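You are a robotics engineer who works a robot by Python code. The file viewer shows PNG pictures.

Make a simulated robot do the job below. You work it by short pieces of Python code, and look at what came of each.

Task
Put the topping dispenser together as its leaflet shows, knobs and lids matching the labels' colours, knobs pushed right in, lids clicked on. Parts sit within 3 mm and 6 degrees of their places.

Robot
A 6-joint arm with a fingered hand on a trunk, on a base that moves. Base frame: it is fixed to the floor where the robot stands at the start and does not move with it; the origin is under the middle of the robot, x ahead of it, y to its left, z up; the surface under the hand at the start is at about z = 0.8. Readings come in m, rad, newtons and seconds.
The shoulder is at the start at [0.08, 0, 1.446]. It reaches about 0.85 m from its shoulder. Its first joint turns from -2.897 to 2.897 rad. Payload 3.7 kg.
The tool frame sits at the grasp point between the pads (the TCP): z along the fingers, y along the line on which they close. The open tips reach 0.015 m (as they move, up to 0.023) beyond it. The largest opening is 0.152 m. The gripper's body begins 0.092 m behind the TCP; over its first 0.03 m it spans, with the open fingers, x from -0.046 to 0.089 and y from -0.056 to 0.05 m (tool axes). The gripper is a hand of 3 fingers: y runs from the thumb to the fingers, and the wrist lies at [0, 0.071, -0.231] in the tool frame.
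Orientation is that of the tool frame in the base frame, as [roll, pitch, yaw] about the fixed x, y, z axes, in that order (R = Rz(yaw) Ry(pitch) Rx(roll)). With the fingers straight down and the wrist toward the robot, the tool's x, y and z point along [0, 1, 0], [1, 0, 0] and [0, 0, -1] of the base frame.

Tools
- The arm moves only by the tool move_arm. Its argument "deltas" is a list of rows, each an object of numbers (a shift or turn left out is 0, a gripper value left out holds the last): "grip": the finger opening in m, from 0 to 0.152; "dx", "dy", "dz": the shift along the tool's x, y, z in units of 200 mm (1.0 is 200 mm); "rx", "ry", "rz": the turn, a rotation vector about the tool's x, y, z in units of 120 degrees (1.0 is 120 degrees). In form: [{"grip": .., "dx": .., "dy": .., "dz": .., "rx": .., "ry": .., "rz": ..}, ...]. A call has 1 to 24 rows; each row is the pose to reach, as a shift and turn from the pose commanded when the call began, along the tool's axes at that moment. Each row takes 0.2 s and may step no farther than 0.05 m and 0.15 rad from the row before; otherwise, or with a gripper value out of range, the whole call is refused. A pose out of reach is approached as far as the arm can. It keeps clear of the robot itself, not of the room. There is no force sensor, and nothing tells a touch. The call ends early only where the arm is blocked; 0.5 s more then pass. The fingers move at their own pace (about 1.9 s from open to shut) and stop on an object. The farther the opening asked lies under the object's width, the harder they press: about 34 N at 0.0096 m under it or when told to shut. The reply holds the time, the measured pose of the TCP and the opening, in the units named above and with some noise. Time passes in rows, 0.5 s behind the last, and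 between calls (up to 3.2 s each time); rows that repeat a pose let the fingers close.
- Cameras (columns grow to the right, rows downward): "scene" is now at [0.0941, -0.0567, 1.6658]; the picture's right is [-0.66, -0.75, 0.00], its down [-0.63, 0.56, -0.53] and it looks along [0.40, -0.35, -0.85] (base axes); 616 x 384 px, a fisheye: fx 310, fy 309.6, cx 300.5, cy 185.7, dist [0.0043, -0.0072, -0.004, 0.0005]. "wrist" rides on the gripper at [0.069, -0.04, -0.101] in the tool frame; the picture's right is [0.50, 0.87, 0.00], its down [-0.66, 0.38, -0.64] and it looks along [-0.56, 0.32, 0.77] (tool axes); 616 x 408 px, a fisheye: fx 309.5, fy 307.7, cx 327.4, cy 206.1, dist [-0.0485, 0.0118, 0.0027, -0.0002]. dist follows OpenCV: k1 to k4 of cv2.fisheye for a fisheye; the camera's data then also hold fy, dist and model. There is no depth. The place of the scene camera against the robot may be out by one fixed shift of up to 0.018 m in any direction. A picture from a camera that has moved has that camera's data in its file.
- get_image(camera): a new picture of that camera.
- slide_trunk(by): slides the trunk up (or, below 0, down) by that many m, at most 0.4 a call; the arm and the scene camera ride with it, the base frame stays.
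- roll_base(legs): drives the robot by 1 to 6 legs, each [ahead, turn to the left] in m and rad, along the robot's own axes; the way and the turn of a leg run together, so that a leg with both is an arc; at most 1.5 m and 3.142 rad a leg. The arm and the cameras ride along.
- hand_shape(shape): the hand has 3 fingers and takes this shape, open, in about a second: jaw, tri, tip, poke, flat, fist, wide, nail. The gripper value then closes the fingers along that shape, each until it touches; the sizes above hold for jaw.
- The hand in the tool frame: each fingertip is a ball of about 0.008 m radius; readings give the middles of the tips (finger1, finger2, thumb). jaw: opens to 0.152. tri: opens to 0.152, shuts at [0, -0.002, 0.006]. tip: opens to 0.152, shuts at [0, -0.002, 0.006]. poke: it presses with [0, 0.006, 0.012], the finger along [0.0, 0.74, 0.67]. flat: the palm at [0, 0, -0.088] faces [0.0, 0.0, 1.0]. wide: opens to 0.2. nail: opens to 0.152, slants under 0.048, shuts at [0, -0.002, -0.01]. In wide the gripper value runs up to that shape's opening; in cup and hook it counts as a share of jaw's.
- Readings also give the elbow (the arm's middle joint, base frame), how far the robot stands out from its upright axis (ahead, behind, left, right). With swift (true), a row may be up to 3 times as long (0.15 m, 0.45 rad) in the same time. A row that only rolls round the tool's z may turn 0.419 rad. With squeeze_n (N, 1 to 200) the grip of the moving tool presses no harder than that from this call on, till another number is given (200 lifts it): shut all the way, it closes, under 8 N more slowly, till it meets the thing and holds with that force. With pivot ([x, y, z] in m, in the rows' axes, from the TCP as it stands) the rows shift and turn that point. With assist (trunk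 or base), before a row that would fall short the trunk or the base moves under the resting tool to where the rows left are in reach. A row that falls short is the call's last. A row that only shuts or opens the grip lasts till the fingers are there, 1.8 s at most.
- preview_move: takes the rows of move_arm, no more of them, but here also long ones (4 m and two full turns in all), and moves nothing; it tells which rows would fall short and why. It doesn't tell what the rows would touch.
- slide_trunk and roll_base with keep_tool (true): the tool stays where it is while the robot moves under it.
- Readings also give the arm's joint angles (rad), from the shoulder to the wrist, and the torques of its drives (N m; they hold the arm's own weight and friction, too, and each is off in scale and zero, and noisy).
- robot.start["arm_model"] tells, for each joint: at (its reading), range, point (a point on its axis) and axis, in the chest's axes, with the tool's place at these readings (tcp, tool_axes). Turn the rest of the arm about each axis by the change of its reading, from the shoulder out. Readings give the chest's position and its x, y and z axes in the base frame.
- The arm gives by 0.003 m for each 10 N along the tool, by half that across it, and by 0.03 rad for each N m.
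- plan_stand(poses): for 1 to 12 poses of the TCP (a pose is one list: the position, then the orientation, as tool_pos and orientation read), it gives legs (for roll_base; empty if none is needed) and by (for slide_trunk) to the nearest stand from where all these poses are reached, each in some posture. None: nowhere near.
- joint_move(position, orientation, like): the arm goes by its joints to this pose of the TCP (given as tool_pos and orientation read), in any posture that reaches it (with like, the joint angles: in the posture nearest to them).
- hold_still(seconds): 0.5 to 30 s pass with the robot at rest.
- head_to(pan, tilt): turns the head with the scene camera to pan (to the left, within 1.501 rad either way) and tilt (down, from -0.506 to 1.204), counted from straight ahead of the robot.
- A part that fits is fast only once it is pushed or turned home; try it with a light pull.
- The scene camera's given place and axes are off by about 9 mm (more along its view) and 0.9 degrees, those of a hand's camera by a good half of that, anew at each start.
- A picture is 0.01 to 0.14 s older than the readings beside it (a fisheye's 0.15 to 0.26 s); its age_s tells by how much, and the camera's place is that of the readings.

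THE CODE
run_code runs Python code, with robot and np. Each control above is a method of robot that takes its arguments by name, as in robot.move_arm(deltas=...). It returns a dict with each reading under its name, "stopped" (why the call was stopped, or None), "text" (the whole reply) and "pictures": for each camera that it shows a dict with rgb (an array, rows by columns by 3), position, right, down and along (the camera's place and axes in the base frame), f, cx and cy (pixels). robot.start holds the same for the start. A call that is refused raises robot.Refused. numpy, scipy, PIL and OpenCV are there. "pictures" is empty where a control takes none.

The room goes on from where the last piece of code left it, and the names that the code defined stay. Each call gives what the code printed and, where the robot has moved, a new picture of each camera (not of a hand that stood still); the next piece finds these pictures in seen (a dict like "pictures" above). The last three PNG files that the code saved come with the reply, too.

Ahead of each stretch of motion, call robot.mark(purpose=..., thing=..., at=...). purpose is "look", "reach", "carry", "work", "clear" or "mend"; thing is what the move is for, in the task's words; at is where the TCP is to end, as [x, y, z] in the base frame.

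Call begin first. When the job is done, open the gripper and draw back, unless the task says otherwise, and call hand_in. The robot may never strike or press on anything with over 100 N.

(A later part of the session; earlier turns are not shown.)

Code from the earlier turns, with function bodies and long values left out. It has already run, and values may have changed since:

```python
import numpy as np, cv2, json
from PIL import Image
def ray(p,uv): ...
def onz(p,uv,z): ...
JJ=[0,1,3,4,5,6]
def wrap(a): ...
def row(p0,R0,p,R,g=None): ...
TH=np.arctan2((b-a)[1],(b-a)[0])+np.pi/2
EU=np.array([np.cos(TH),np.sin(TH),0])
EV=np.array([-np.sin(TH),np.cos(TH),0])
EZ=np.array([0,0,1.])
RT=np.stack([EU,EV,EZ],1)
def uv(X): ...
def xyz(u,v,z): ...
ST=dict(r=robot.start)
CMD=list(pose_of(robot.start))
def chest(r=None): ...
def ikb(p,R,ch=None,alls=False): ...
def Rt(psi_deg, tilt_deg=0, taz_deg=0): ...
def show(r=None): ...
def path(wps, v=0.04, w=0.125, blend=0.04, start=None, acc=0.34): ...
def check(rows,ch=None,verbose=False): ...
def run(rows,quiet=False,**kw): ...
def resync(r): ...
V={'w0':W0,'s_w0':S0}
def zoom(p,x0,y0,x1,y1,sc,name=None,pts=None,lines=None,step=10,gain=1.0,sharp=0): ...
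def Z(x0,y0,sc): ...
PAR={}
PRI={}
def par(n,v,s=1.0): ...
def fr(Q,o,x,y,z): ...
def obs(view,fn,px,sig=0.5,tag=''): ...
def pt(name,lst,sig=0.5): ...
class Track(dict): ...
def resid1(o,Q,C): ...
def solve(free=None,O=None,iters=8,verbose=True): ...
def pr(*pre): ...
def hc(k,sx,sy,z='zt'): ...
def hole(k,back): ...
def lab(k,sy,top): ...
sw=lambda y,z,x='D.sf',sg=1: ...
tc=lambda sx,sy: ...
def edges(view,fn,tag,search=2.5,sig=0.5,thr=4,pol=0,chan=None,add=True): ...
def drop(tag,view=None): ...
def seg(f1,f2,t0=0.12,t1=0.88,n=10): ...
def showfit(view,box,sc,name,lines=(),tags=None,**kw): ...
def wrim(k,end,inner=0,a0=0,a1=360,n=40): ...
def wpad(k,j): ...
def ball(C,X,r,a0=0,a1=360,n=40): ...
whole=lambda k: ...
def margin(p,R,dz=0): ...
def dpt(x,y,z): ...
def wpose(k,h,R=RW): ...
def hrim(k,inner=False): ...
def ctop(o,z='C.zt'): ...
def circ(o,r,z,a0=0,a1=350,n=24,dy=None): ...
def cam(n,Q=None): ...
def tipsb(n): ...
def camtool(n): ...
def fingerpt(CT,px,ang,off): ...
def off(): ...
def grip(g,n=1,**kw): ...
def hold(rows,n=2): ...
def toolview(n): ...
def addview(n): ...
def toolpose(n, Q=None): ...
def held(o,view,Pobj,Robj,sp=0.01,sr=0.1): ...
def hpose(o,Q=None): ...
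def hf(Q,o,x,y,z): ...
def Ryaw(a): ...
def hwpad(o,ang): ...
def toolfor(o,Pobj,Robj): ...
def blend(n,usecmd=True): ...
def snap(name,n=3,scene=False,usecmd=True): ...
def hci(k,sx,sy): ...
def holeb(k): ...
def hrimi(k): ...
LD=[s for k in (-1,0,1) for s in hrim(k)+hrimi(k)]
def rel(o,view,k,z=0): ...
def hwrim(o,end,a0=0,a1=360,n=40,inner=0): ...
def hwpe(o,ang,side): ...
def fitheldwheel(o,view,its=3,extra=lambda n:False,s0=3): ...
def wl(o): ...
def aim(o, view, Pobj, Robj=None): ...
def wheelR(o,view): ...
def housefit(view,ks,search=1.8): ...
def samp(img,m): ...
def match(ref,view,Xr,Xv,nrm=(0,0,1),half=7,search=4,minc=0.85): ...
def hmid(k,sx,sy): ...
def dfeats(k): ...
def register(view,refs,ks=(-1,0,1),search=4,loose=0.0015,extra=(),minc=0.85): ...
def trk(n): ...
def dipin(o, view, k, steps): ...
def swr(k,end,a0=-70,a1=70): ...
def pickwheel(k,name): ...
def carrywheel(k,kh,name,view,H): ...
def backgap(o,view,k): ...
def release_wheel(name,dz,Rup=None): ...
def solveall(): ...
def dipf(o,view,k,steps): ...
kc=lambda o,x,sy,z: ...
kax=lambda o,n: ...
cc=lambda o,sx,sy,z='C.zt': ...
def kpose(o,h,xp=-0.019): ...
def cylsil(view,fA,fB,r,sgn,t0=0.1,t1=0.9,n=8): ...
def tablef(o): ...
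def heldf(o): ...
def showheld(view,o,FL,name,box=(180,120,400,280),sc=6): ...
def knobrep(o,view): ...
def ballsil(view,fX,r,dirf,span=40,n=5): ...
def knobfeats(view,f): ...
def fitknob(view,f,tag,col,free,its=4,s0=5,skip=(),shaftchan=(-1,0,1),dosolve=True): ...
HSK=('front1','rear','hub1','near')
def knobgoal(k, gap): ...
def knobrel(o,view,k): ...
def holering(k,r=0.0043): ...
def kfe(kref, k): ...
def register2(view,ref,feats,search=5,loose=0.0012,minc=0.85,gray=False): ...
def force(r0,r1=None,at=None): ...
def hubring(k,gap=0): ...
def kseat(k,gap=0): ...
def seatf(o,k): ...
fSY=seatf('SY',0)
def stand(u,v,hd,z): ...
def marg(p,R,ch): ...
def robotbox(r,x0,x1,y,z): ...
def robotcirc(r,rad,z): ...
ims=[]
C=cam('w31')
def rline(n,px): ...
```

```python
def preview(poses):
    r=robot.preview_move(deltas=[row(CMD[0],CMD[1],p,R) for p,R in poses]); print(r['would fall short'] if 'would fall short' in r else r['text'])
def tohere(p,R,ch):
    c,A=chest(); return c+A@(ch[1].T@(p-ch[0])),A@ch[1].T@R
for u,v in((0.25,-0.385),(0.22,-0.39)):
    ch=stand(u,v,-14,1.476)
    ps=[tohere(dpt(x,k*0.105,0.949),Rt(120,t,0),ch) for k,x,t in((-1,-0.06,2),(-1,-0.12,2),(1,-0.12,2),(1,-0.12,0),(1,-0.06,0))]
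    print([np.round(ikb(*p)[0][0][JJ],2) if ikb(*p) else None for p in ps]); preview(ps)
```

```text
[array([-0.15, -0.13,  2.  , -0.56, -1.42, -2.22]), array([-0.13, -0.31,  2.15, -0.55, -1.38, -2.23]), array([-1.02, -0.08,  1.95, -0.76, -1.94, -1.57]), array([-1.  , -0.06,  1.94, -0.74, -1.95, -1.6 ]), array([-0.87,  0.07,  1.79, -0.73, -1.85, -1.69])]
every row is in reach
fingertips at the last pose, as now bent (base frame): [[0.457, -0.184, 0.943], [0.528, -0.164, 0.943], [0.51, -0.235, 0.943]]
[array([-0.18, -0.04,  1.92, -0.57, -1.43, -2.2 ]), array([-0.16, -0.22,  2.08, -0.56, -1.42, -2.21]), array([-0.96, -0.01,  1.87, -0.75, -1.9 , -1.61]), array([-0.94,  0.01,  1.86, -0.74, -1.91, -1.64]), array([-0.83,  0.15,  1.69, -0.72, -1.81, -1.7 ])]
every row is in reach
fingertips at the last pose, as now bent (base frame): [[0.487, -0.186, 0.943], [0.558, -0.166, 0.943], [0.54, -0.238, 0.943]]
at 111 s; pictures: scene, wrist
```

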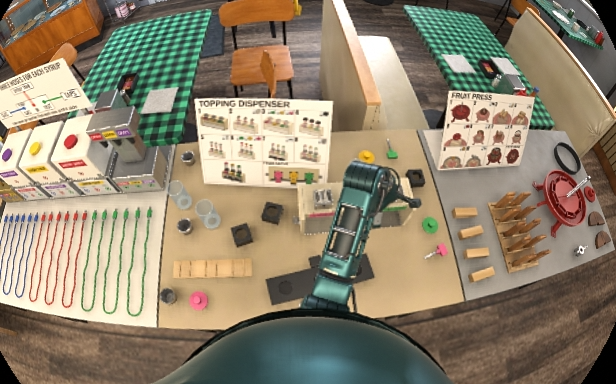

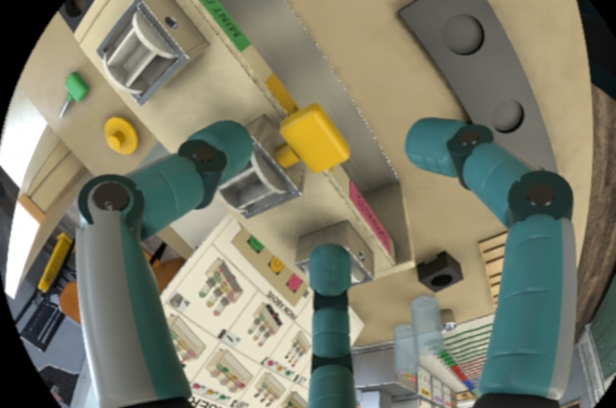

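```python
def here():
    x,y,hd=ST['r']['robot x, y, heading']; p=np.array([x,y,0])@RT; return p[0],p[1],np.degrees(hd-TH)
def legs_to(u,v,hd,back=False):
    u0,v0,h0=here(); d=np.degrees(np.arctan2(v-v0,u-u0)); L_=np.hypot(u-u0,v-v0)
    if back: d=np.degrees(wrap(np.radians(d+180))); L_=-L_
    return [[0,float(np.radians(d-h0))],[float(L_),0],[0,float(np.radians(hd-d))]],d
print(here()); legs,dd=legs_to(0.25,-0.385,-14); print(legs); u0,v0,h0=here()
ms=[marg(CMD[0],CMD[1],stand(u0,v0,h_,1.476)) for h_ in np.linspace(h0,dd,4)]+[marg(CMD[0],CMD[1],stand(u0+(0.25-u0)*t,v0+(-0.385-v0)*t,dd,1.476)) for t in(0.3,0.6,1)]+[marg(CMD[0],CMD[1],stand(0.25,-0.385,h_,1.476)) for h_ in np.linspace(dd,-14,4)]; print(ms)
if min(ms)>0.03:
    robot.mark(purpose='reach',thing='green knob',at=kpose('KG',0.04)[0].tolist())
    pk,Rk=CMD[0].copy(),CMD[1].copy()
    r=robot.roll_base(legs=legs,keep_tool=True); resync(r); print(r['stopped'],here(),(CMD[0]-pk)@RT); show(); snap('w41',3,scene=True)
    showfit('w41',(50,0,400,260),4,'a.png',list(knobfeats('w41',fSY).values())[:5]+LD,sharp=0.4,gain=1.1);
```

```text
(np.float64(0.16578406838320534), np.float64(-0.1695510916222974), np.float64(-10.513535012782913))
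[[0, -1.0146757735468601], [0.23132348618164203, 0], [0, 0.9538254802644198]]
[0.49, 0.56, 0.6, 0.6, 0.48, 0.36, 0.19, 0.19, 0.19, 0.2, 0.24]
None (np.float64(0.253996497744349), np.float64(-0.38254974726642405), np.float64(-12.805366193306208)) [ 5.34281600e-04  7.00597378e-03 -3.48158135e-05]
t 132.7 uvz [ 0.6204 -0.3773  0.9986] psi 120.1 zdir [ 0.084  0.009 -0.996] w 0.0702 stopped None
   meas-cmd mm [0. 0. 0.] deg [0. 0. 0.] q [-0.559, -0.089, 0.0, 2.154, -0.719, -1.759, -1.99] tq [0.65, 3.98, -0.43, 4.88, -0.48, 0.41, -0.16] chest z 1.4762
   tips [[0.0368, 0.0217, 0.0054], [-0.037, 0.0219, 0.0062], [-0.0004, -0.0428, 0.0061]]
at 133 s; pictures: scene, wrist, a.png
```

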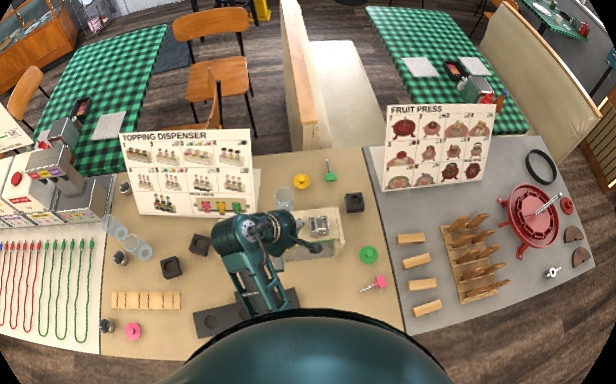

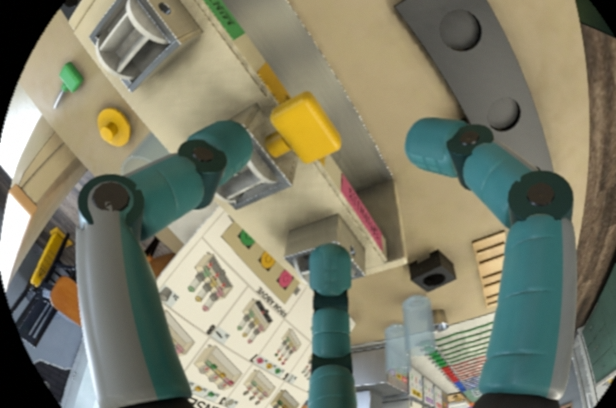

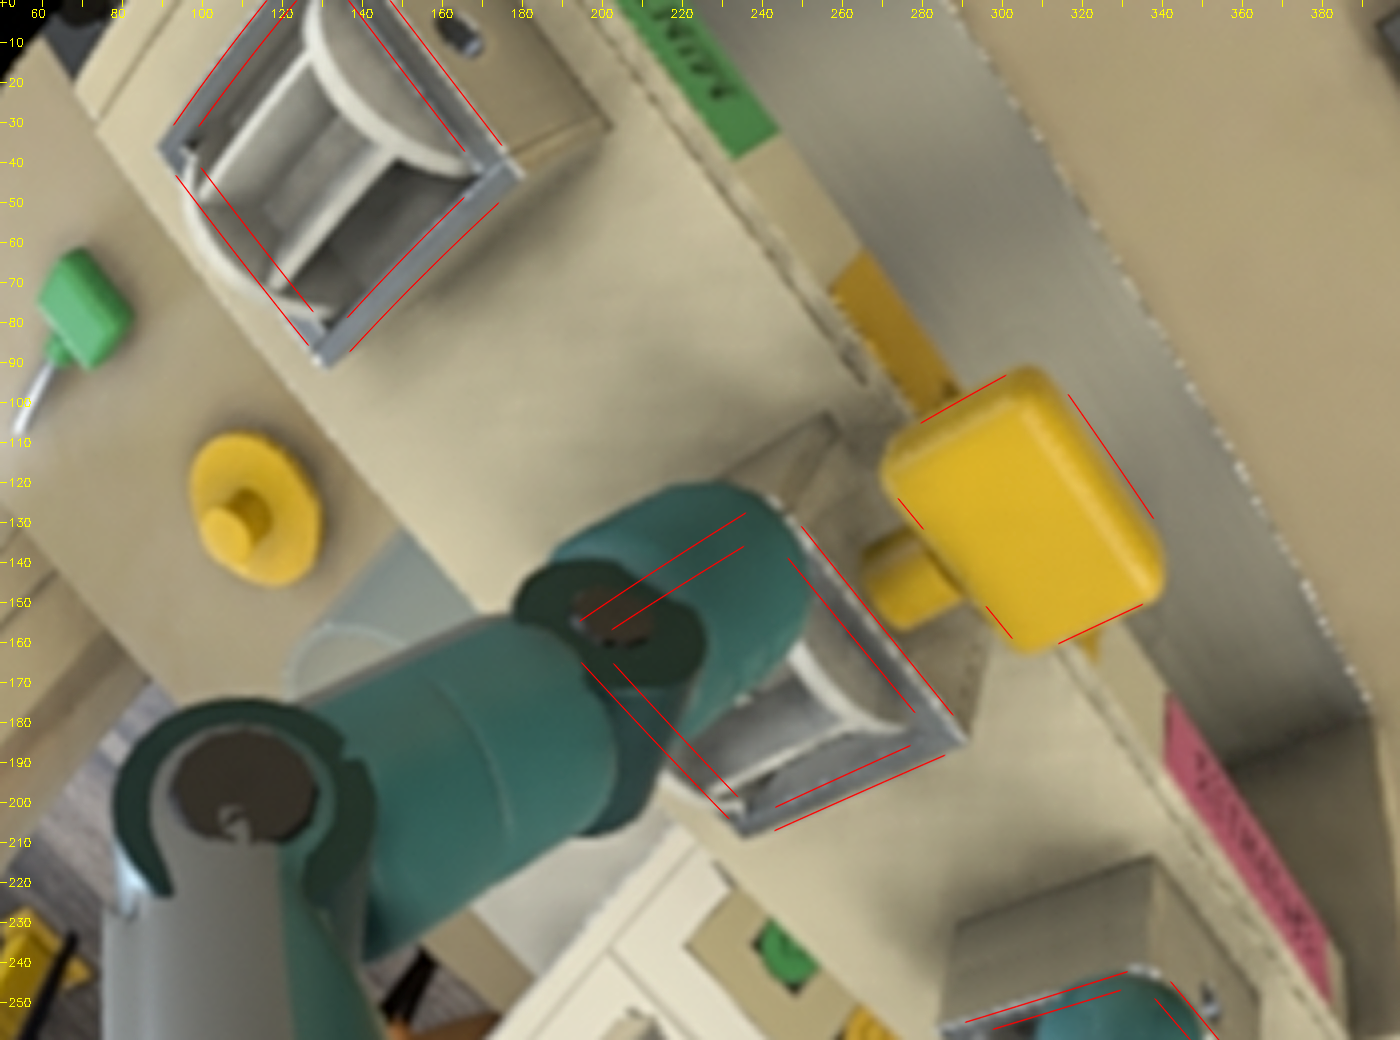

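```python
BIAS=np.zeros(3)
F40=[(f,f,n) for f,n in [(hc(0,-1,1),EZ),(hmid(0,1,1),EZ),(hole(-1,0),EU),(hc(-1,-1,1,'zd'),EU),(hmid(-1,-1,1),EZ),(hmid(-1,1,1),EZ),(hmid(-1,1,-1),EZ),(lab(-1,1,1),EU),(lab(1,-1,1),EU),(lab(1,1,1),EU),(hc(1,-1,-1,'zd'),EZ),(hc(1,1,-1,'zd'),EV)]]
register2('w41','w40',F40); trk('w41'); CMD[0],CMD[1]=toolpose('w41')
PAR['KG.p']=0
tgt,Rk=kpose('KG',0.035,-0.0165); DZ=0.19
rows=path([(xyz(0.72,-0.47,1.035),Rt(120,3,0)),(tgt+[0,0,DZ],Rk,0.07)],blend=0.06)
c_,A_=chest(); print(marg(tgt,Rk,(c_-[0,0,DZ],A_)),marg(tgt-[0,0,0.036],Rk,(c_-[0,0,DZ],A_)))
if check(rows):
    run(rows)
    r=robot.slide_trunk(by=-DZ); ST['r']=r; CMD[0]=CMD[0]-[0,0,DZ]; show(); print(r['stopped'],r['elbow'],uv(r['elbow'])); snap('w42',4,scene=True)
    fG=tablef('KG'); PRI['KG.p']=(0,1e-4); addview('w42')
    FL=fitknob('w42',fG,'KGe','G',lambda n:n.startswith('KG.'),4,skip=('near1','rear1')); pr('KG'); showfit('w42',(200,80,400,230),6,'a.png',FL,sharp=0.4)
```

```text
rms 0.8 n 22
w41.t0=-0.6(0.2)  w41.r0=-1.9(1.2)  w41.t1=0.7(0.2)  w41.r1=1.1(1.4)  w41.t2=-0.3(0.2)  w41.r2=4.4(1.1)
w41 true-cmd [-0.15  1.36  0.02] [-2.3 -0.6  3.3]
0.49 0.25
rows 12 min margin 0.25 max joint step 0.24 lowest elbow 1.13 end q [-0.02  0.9   0.73 -0.55 -1.19 -2.19]
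t 135.9 uvz [ 0.9012 -0.5771  1.0427] psi 118.7 zdir [-0.001  0.    -1.   ] w 0.0702 stopped None
   meas-cmd mm [-1.8 -2.5  1.9] deg [ 0.    0.07 -0.27] q [-0.017, 0.897, 0.0, 0.74, -0.552, -1.199, -2.192] tq [-0.26, 18.14, -0.21, 4.54, -0.54, 0.37, -0.05] chest z 1.4762
   tips [[0.0368, 0.0217, 0.0054], [-0.037, 0.0219, 0.0062], [-0.0004, -0.0428, 0.0061]]
t 138.5 uvz [ 0.9014 -0.5755  0.8529] psi 118.7 zdir [-0.001  0.    -1.   ] w 0.0702 stopped None
   meas-cmd mm [-1.6 -1.   2.1] deg [ 0.    0.07 -0.27] q [-0.017, 0.895, 0.0, 0.75, -0.55, -1.204, -2.196] tq [-0.07, 18.58, -0.47, 4.7, -0.47, 0.38, -0.06] chest z 1.2851
   tips [[0.0368, 0.0217, 0.0054], [-0.037, 0.0219, 0.0062], [-0.0004, -0.0428, 0.0061]]
None [0.4465, -0.6189, 1.0981] [ 0.6083 -0.4608  1.0981]
rms 0.88 n 88
  off w42 KGe [-1.4 -1.1 -0.7 -0.6]
KG.u=918.7(0.1)  KG.v=-570.9(0.1)  KG.a=5.7(2.5)  KG.p=0.0(0.1)  KG.dz=-3.4(0.2)
at 138 s; pictures: scene, wrist, a.png
```

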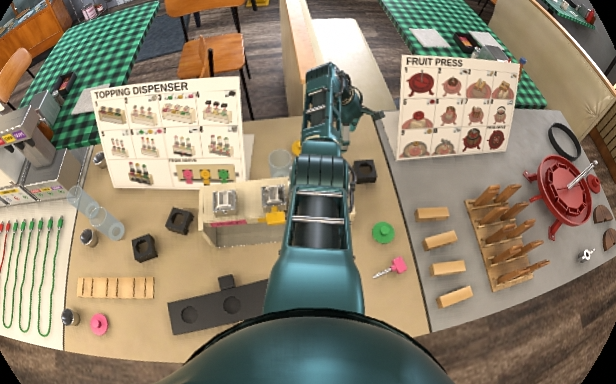

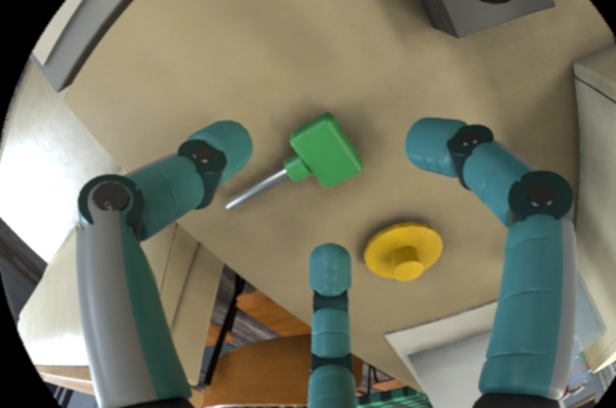

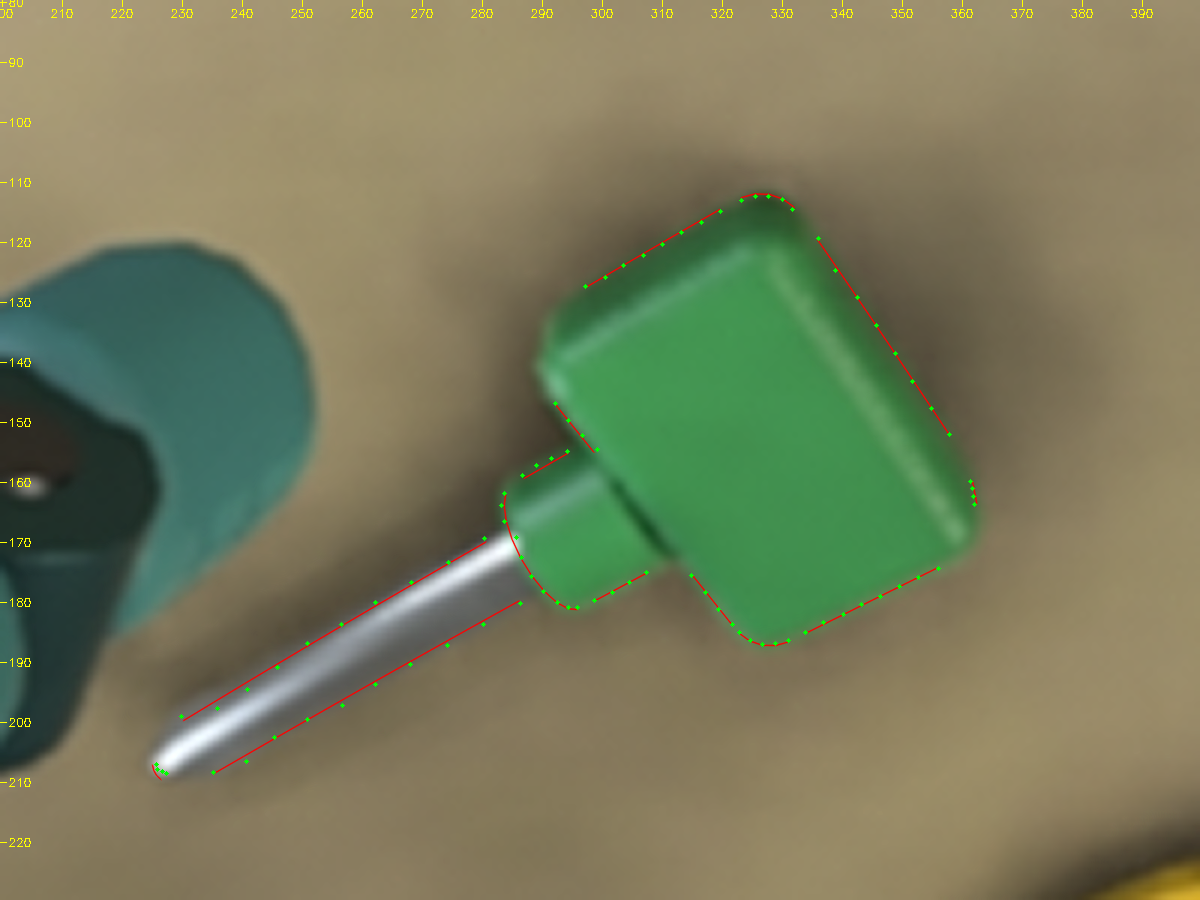

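```python
r=robot.hold_still(seconds=0.5); ST['r']=r; show(); snap('w43',4); addview('w43'); drop('KGe')
PRI['KG.dz']=(0,0.003)
FL=fitknob('w43',fG,'KGe','G',lambda n:n.startswith('KG.'),4,skip=('near1','rear1')); pr('KG'); trk('w43')
fl=cv2.calcOpticalFlowFarneback(cv2.cvtColor(V['w42']['rgb'],cv2.COLOR_RGB2GRAY),cv2.cvtColor(V['w43']['rgb'],cv2.COLOR_RGB2GRAY),None,0.5,3,21,5,7,1.5,0); print(fl[115:185,290:360].mean((0,1)))
zoom(V['w43'],350,205,460,295,10,'a.png',sharp=0.4); zoom(V['w41'],85,95,145,155,14,'b.png',sharp=0.4);
```

```text
t 139.0 uvz [ 0.9013 -0.5756  0.8529] psi 118.7 zdir [-0.001  0.    -1.   ] w 0.0702 stopped None
   meas-cmd mm [-1.7 -1.   2.1] deg [ 0.    0.07 -0.27] q [-0.017, 0.895, 0.0, 0.745, -0.552, -1.201, -2.194] tq [-0.05, 17.41, -0.27, 4.41, -0.46, 0.34, -0.1] chest z 1.2859
   tips [[0.0368, 0.0217, 0.0054], [-0.037, 0.0219, 0.0062], [-0.0004, -0.0428, 0.0061]]
rms 0.7 n 88
KG.u=918.8(0.1)  KG.v=-570.7(0.1)  KG.a=7.1(2.4)  KG.p=0.0(0.1)  KG.dz=-0.2(0.2)
w43 true-cmd [-0.77 -0.6   1.61] [ 0.2  0.7 -3.4]
[-0.29529443  1.782765  ]
at 139 s; pictures: scene, wrist, a.png, b.png
```

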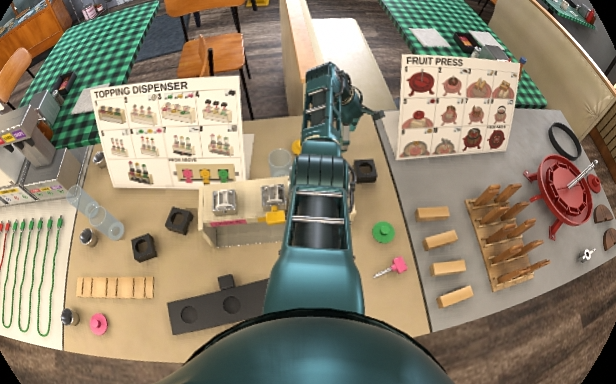

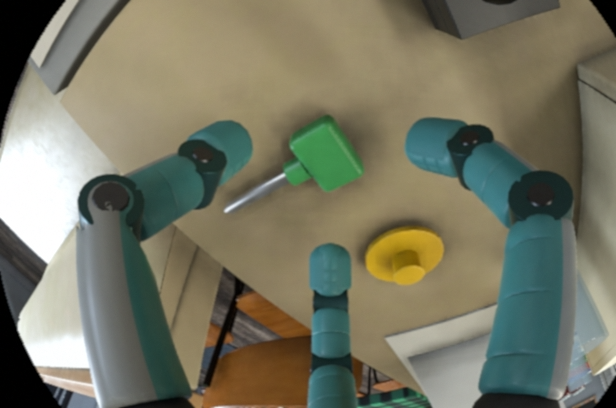

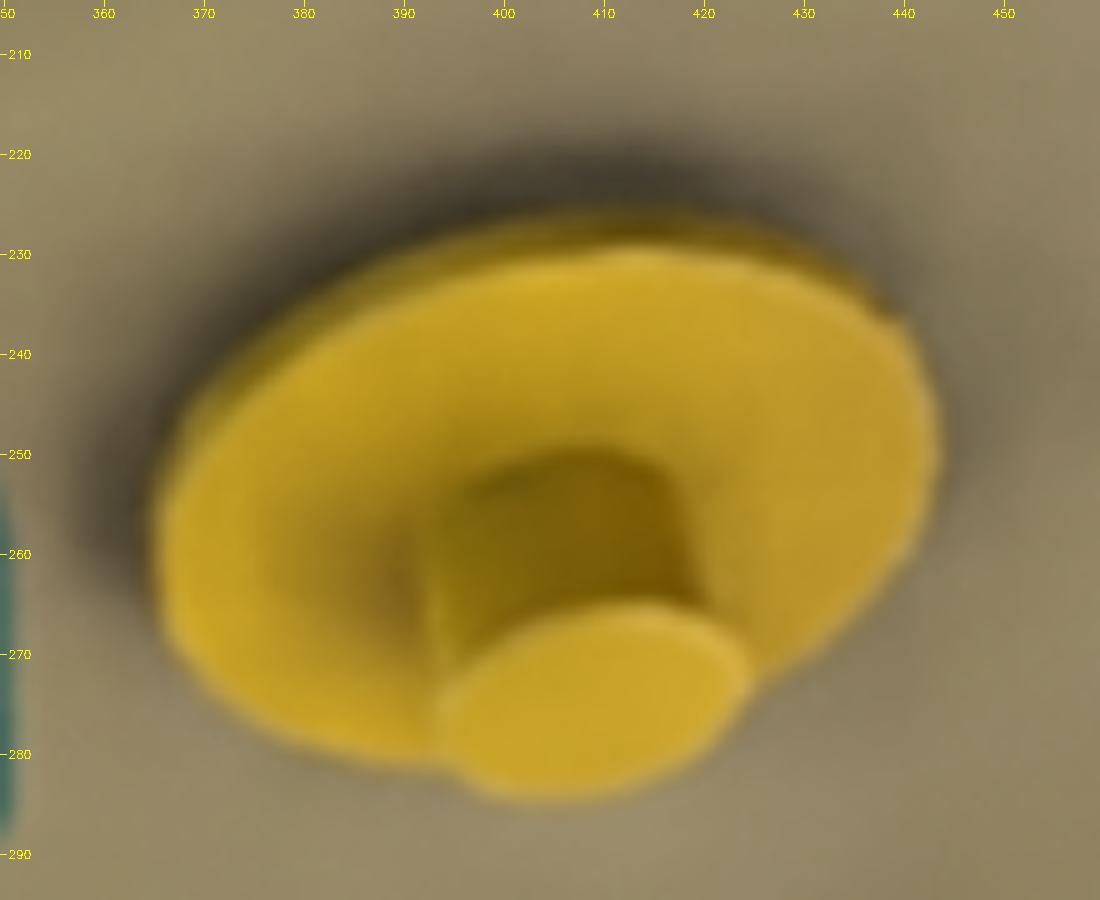

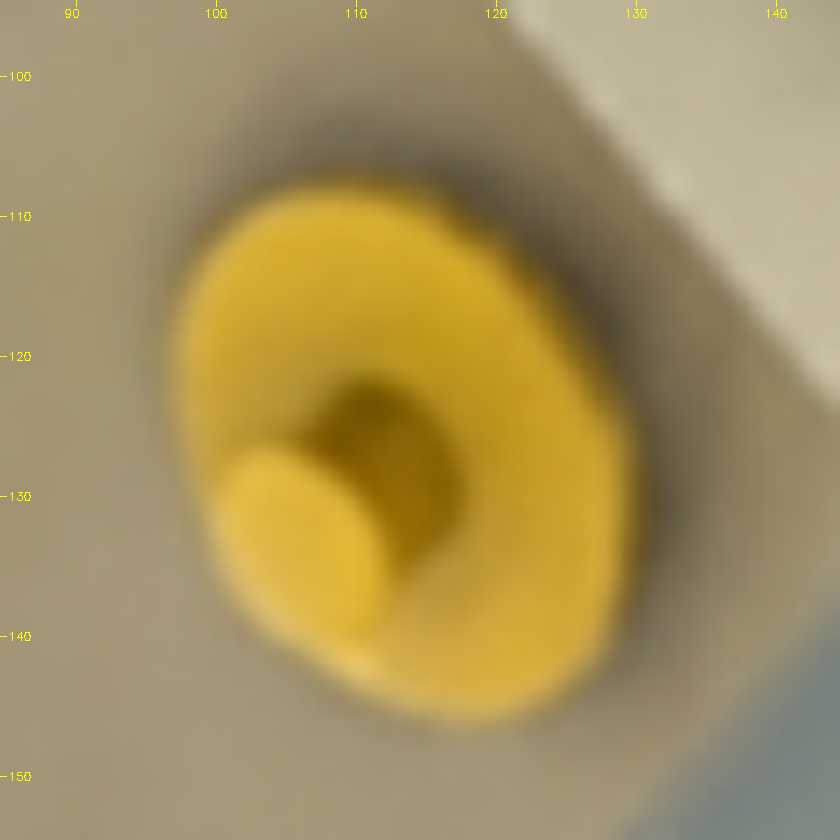

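```python
P,R=toolpose('w43'); o=P-CMD[0]
tgt,Rk=kpose('KG',-0.0002,-0.0165); tgt=tgt-o
rows=hold(path([(tgt+[0,0,0.012],Rk,0.064),(tgt,Rk,0.064,0.006)],v=0.018,blend=0.004),1)
if check(rows):
    r0=ST['r']; run(rows); force(r0); snap('w44',2)
    grip(0.0,n=5,squeeze_n=12); snap('w45',3)
    held('HG','w44',fG(PAR,0.002,0,0),Ryaw(PAR['KG.a']))
    FL=fitknob(toolview('w45'),heldf('HG'),'HG','G',lambda n:n.startswith('HG.'),4,s0=5,skip=HSK); knobrep('HG','w45'); showheld('w45','HG',FL,'a.png')
```

```text
rows 8 min margin 0.27 max joint step 0.06 lowest elbow 1.10 end q [-0.03  0.94  0.51 -0.6  -1.02 -2.09]
t 140.6 uvz [ 0.9023 -0.5726  0.8163] psi 120.1 zdir [ 0.002  0.001 -1.   ] w 0.0636 stopped None
   meas-cmd mm [-0.8 -2.3  2.3] deg [ 0.08 -0.09 -0.32] q [-0.024, 0.915, 0.0, 0.567, -0.586, -1.051, -2.114] tq [-0.08, 17.48, -0.49, 4.65, -0.49, 0.36, -0.11] chest z 1.2859
   tips [[0.035, 0.0193, 0.0061], [-0.0344, 0.0206, 0.0072], [0.0001, -0.0394, 0.0058]]
force by the hand (u,v,z) N [-0.  -0.   0.4]
t 142.9 uvz [ 0.9022 -0.5725  0.8163] psi 120.0 zdir [ 0.003  0.002 -1.   ] w 0.0396 stopped None
   meas-cmd mm [-0.8 -2.2  2.3] deg [ 0.14 -0.19 -0.44] q [-0.024, 0.915, 0.0, 0.567, -0.586, -1.051, -2.114] tq [0.23, 17.88, -0.36, 4.47, -0.41, 0.32, -0.04] chest z 1.2859
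   tips [[0.0139, 0.0075, 0.0061], [-0.027, 0.0159, 0.0057], [-0.0001, -0.0324, 0.0059]]
rms 1.07 n 70
HG tool t [-13.2  -8.    6.6] rot deg [-0.2  0.1 -0.5] sd [0.2 0.1 0.3 9.9 4.1 2.4] axis uvz [ 1.    -0.003 -0.   ] origin [ 0.9173 -0.5715  0.8097] tip [ 0.9807 -0.5717  0.8097]
at 143 s; pictures: scene, wrist, a.png
```

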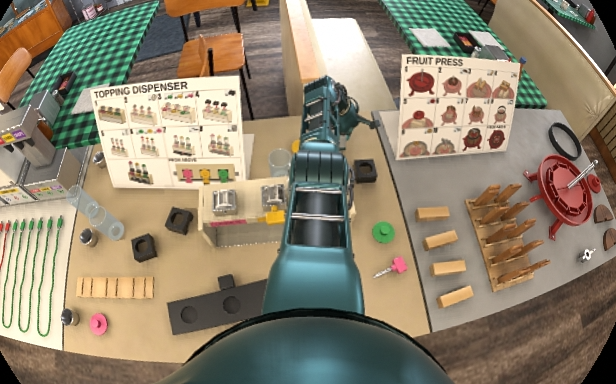

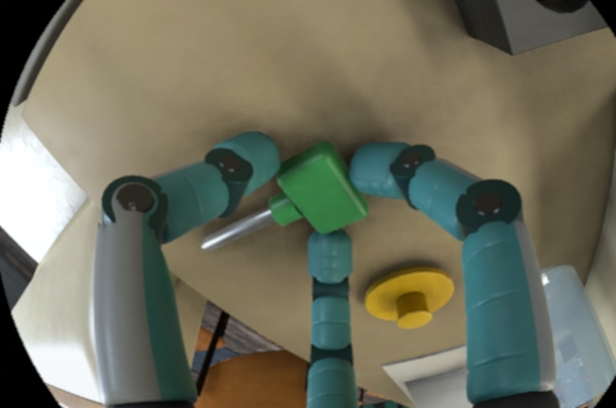

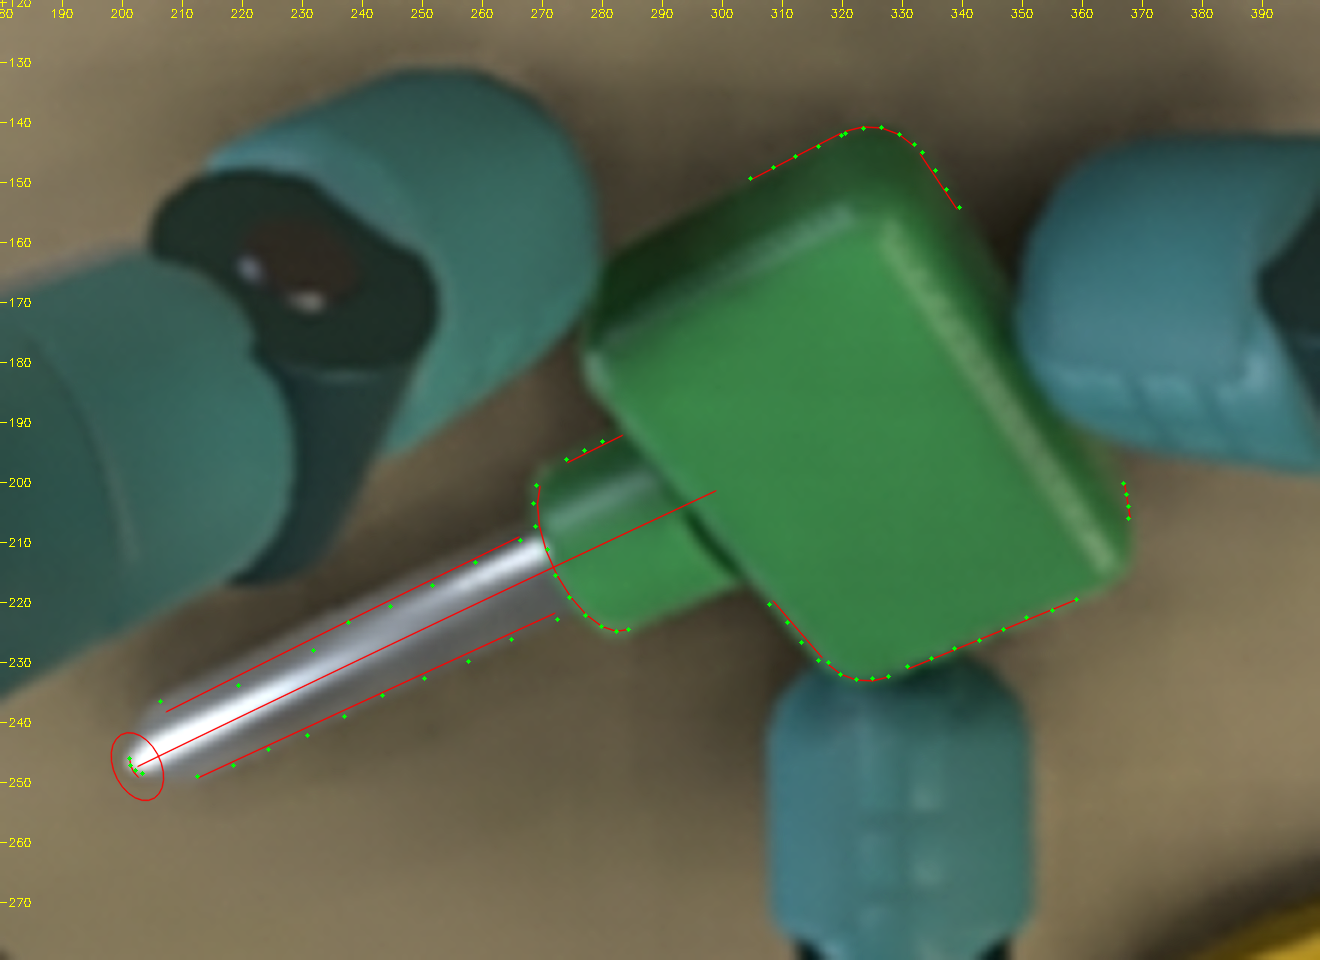

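```python
robot.mark(purpose='carry',thing='green knob',at=dpt(-0.115,-0.105,0.949).tolist())
r=robot.slide_trunk(by=0.19); ST['r']=r; CMD[0]=CMD[0]+[0,0,0.19]; show(); snap('w46',4)
FL=fitknob(toolview('w46'),heldf('HG'),'HG','G',lambda n:n.startswith('HG.'),5,s0=6,skip=HSK); knobrep('HG','w46'); showheld('w46','HG',FL,'a.png')
```

```text
t 145.7 uvz [ 0.9013 -0.5716  1.0055] psi 120.0 zdir [ 0.002  0.001 -1.   ] w 0.0 stopped None
   meas-cmd mm [-1.8 -1.4  1.5] deg [ 0.08 -0.09 -0.44] q [-0.024, 0.918, 0.0, 0.552, -0.59, -1.042, -2.107] tq [0.18, 17.99, -0.48, 4.73, -0.33, 0.23, -0.14] chest z 1.4771
   tips [[0.0068, 0.0033, 0.0078], [-0.0079, 0.0057, 0.0067], [-0.0002, -0.0087, 0.0069]]
rms 1.55 n 9
HG tool t [ -5.3 -11.2   3.9] rot deg [ 1.3 -2.2  3.4] sd [ 2.2  2.4  4.6 98.  72.3 48. ] axis uvz [0.997 0.067 0.038] origin [ 0.9123 -0.5777  1.0013] tip [ 0.9755 -0.5735  1.0037]
at 146 s; pictures: scene, wrist, a.png
```

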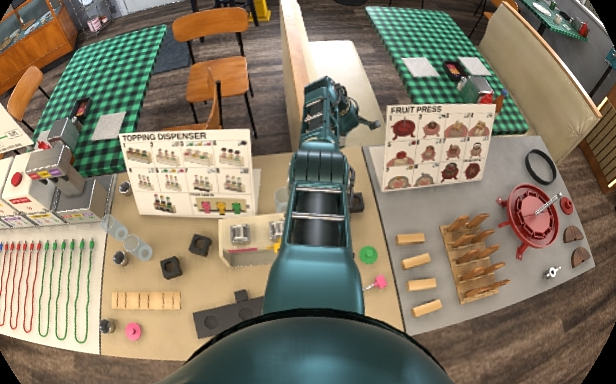

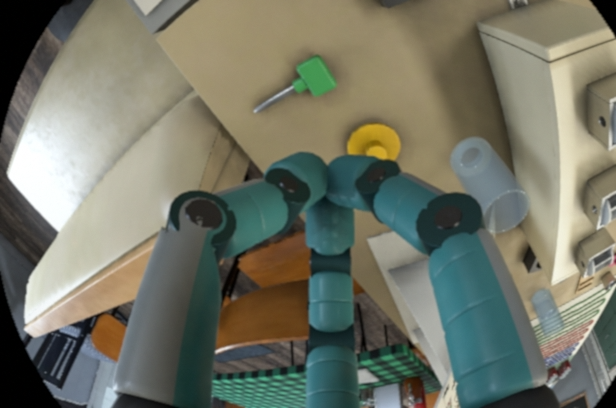

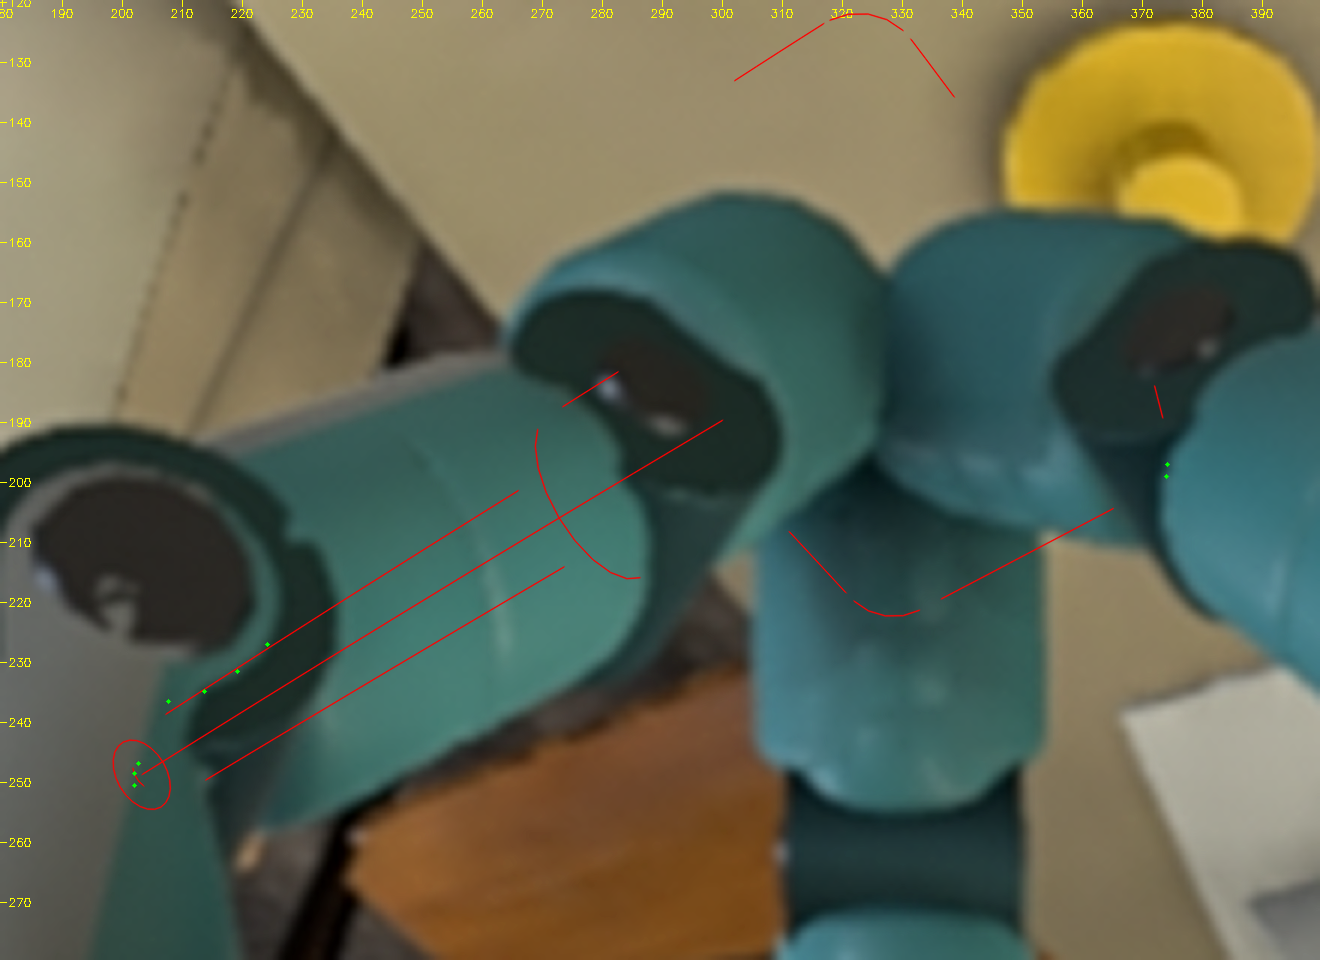

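```python
robot.mark(purpose='mend',thing='green knob, left on the table',at=kpose('KG',0,-0.0185)[0].tolist())
rows=path([(CMD[0]+[0,0,0.02],None,0.066)],v=0.008); run(rows,quiet=True)
r=robot.slide_trunk(by=-0.19); ST['r']=r; CMD[0]=CMD[0]-[0,0,0.19]
run([(CMD[0],CMD[1],0.066)]); snap('w47',4); addview('w47'); drop('KGe')
FL=fitknob('w47',fG,'KGe','G',lambda n:n.startswith('KG.'),5,s0=6,skip=('near1','rear1')); pr('KG'); trk('w47'); showfit('w47',(190,90,400,250),6,'a.png',FL,sharp=0.4);
```

```text
t 150.8 uvz [ 0.9027 -0.573   0.8355] psi 120.0 zdir [ 0.003  0.002 -1.   ] w 0.0651 stopped None
   meas-cmd mm [-0.3 -2.8  1.5] deg [ 0.14 -0.19 -0.44] q [-0.023, 0.892, 0.0, 0.691, -0.557, -1.134, -2.176] tq [-0.02, 17.85, -0.05, 4.63, -0.45, 0.41, -0.08] chest z 1.2866
   tips [[0.0357, 0.0207, 0.0057], [-0.0359, 0.0209, 0.0051], [-0.0008, -0.0406, 0.0064]]
rms 1.06 n 40
KG.u=923.2(0.3)  KG.v=-571.9(0.2)  KG.a=1.7(2.9)  KG.p=-0.0(0.1)  KG.dz=-0.0(0.4)
w47 true-cmd [-0.3  -1.84  2.51] [ 0.  -3.4 -7.6]
at 151 s; pictures: scene, wrist, a.png
```

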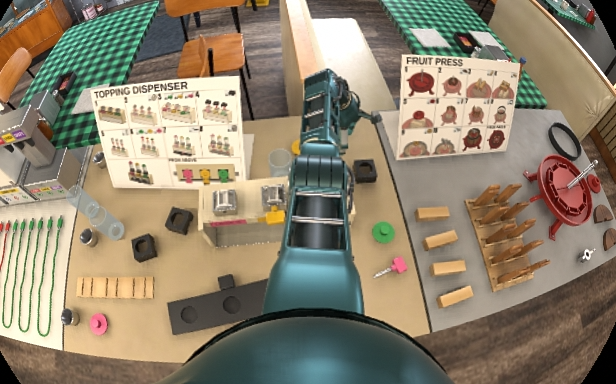

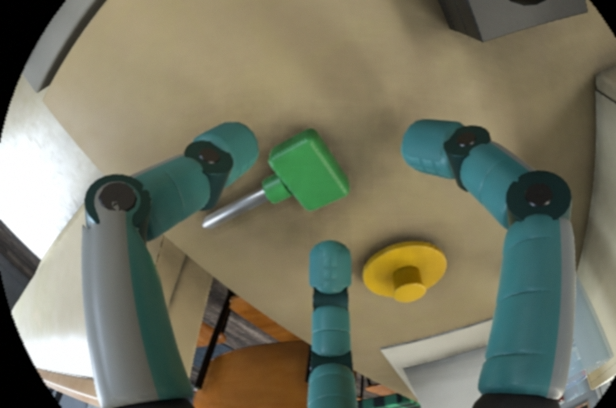

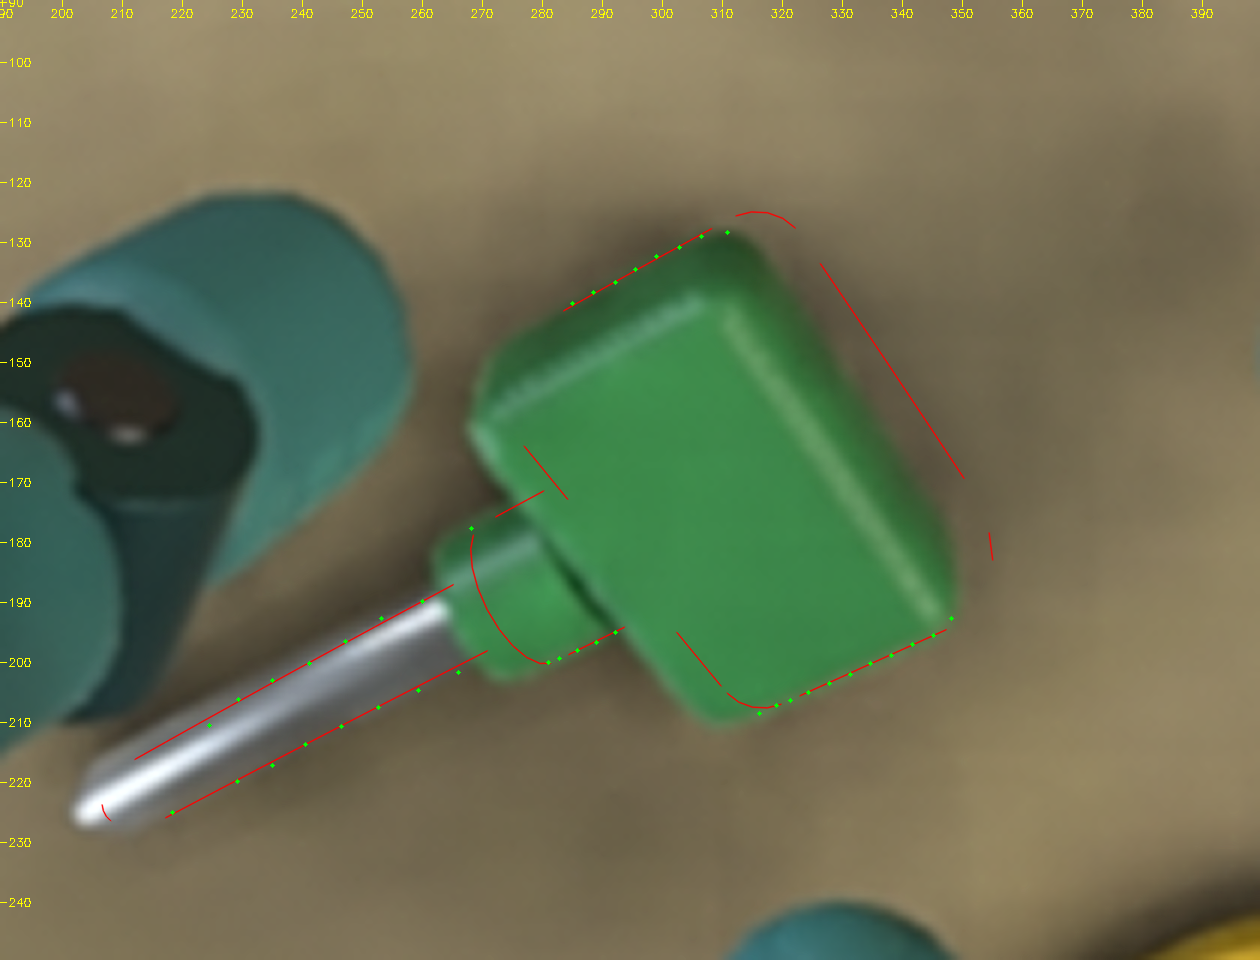

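```python
PAR['KG.u']+=0.0035
FL=fitknob('w47',fG,'KGe','G',lambda n:n.startswith('KG.'),4,s0=4,skip=('near1','rear1')); pr('KG')
P,R=toolpose('w47'); o=P-CMD[0]; o[2]=0.0021
tgt,Rk=kpose('KG',-0.0004,-0.022); tgt=tgt-o
rows=hold(path([(tgt+[0,0,0.01],Rk,0.064),(tgt,Rk,0.064,0.005)],v=0.012,blend=0.004),1)
if check(rows):
    r0=ST['r']; run(rows); force(r0); snap('w48',2)
    grip(0.0,n=8,squeeze_n=16); snap('w49',3)
    held('HG','w48',fG(PAR,0.001,0,0),Ryaw(PAR['KG.a']))
    FL=fitknob(toolview('w49'),heldf('HG'),'HG','G',lambda n:n.startswith('HG.'),4,s0=5,skip=HSK); knobrep('HG','w49'); showheld('w49','HG',FL,'a.png')
```

```text
rms 0.83 n 85
KG.u=926.7(0.1)  KG.v=-572.0(0.1)  KG.a=-3.8(2.3)  KG.p=0.0(0.1)  KG.dz=-0.0(0.2)
rows 7 min margin 0.13 max joint step 0.08 lowest elbow 1.11 end q [-0.03  1.    0.37 -0.63 -0.97 -2.03]
t 152.3 uvz [ 0.9028 -0.5716  0.8166] psi 119.6 zdir [ 0.005 -0.    -1.   ] w 0.0652 stopped None
   meas-cmd mm [-2.2 -1.5  3.3] deg [-0.02 -0.27 -0.15] q [-0.024, 0.932, 0.0, 0.525, -0.597, -1.035, -2.087] tq [-0.14, 16.9, -0.41, 4.64, -0.39, 0.22, -0.06] chest z 1.2866
   tips [[0.0357, 0.0207, 0.0057], [-0.0359, 0.0209, 0.0051], [-0.0008, -0.0406, 0.0064]]
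force by the hand (u,v,z) N [-0.5  0.4 -0.4]
t 155.2 uvz [ 0.9025 -0.5715  0.8165] psi 119.6 zdir [ 0.005 -0.    -1.   ] w 0.0357 stopped None
   meas-cmd mm [-2.6 -1.4  3.2] deg [-0.02 -0.27 -0.15] q [-0.024, 0.93, 0.0, 0.525, -0.597, -1.037, -2.087] tq [0.1, 17.6, -0.08, 4.54, -0.36, 0.25, -0.04] chest z 1.2866
   tips [[0.0068, 0.0038, 0.0064], [-0.0278, 0.0159, 0.0061], [-0.0006, -0.0312, 0.0064]]
rms 1.17 n 71
HG tool t [-22.2 -12.2   6.2] rot deg [-0.2  0.2 -1. ] sd [0.2 0.1 0.3 9.2 3.9 2.5] axis uvz [ 1.    -0.022 -0.003] origin [ 0.9282 -0.5706  0.8101] tip [ 0.9916 -0.572   0.8099]
at 155 s; pictures: scene, wrist, a.png
```

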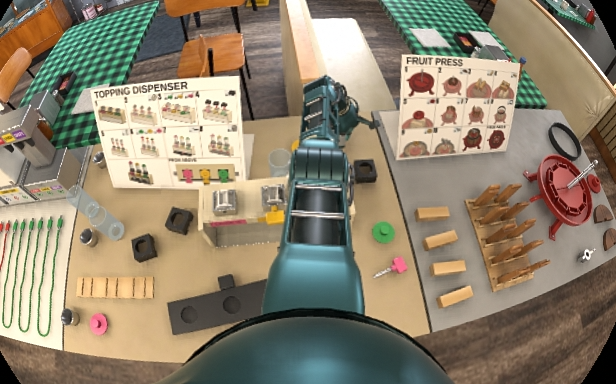

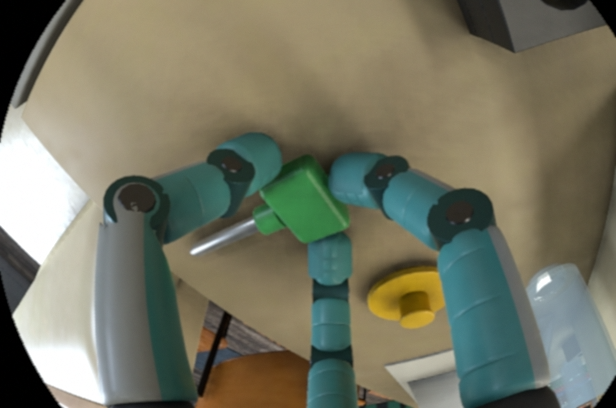

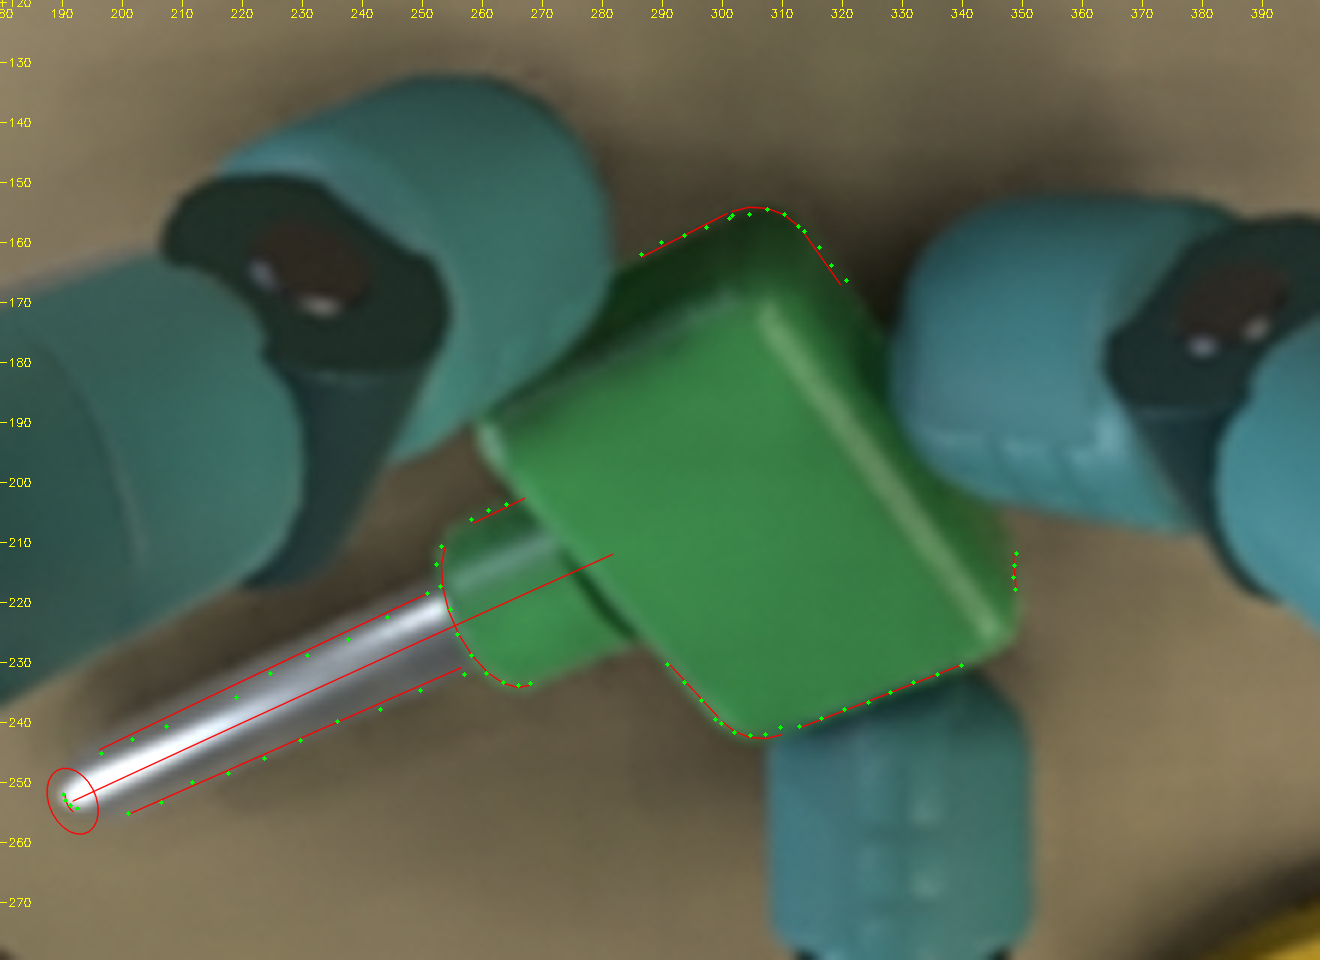

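```python
import inspect
robot.mark(purpose='reach',thing='green knob',at=[float(x) for x in CMD[0]])
r=grip(0.0,5,squeeze_n=20)
print([round(float(np.hypot(*t[:2])),4) for t in r['fingertips']])
snap('w50')
FL=fitknob(toolview('w50'),heldf('HG'),'HG','G',lambda n:n.startswith('HG.'),4,s0=4,skip=HSK); knobrep('HG','w50'); showheld('w50','HG',FL,'a.png')
```

```text
t 156.6 uvz [ 0.9026 -0.5715  0.8163] psi 119.6 zdir [ 0.005 -0.    -1.   ] w 0.0334 stopped None
   meas-cmd mm [-2.4 -1.5  3. ] deg [-0.02 -0.27 -0.15] q [-0.024, 0.93, 0.0, 0.527, -0.597, -1.035, -2.087] tq [0.06, 17.68, -0.09, 4.23, -0.39, 0.26, -0.1] chest z 1.2866
   tips [[0.0015, 0.0016, 0.0024], [-0.0257, 0.0146, 0.0044], [-0.0002, -0.0274, 0.0055]]
[0.0022, 0.0296, 0.0274]
rms 1.05 n 63
HG tool t [-24.4 -14.1   5. ] rot deg [-0.3  4.3 -0.2] sd [0.2 0.1 0.3 8.2 3.5 3.1] axis uvz [ 0.997 -0.008 -0.074] origin [ 0.9312 -0.5712  0.811 ] tip [ 0.9944 -0.5717  0.8063]
at 157 s; pictures: scene, wrist, a.png
```

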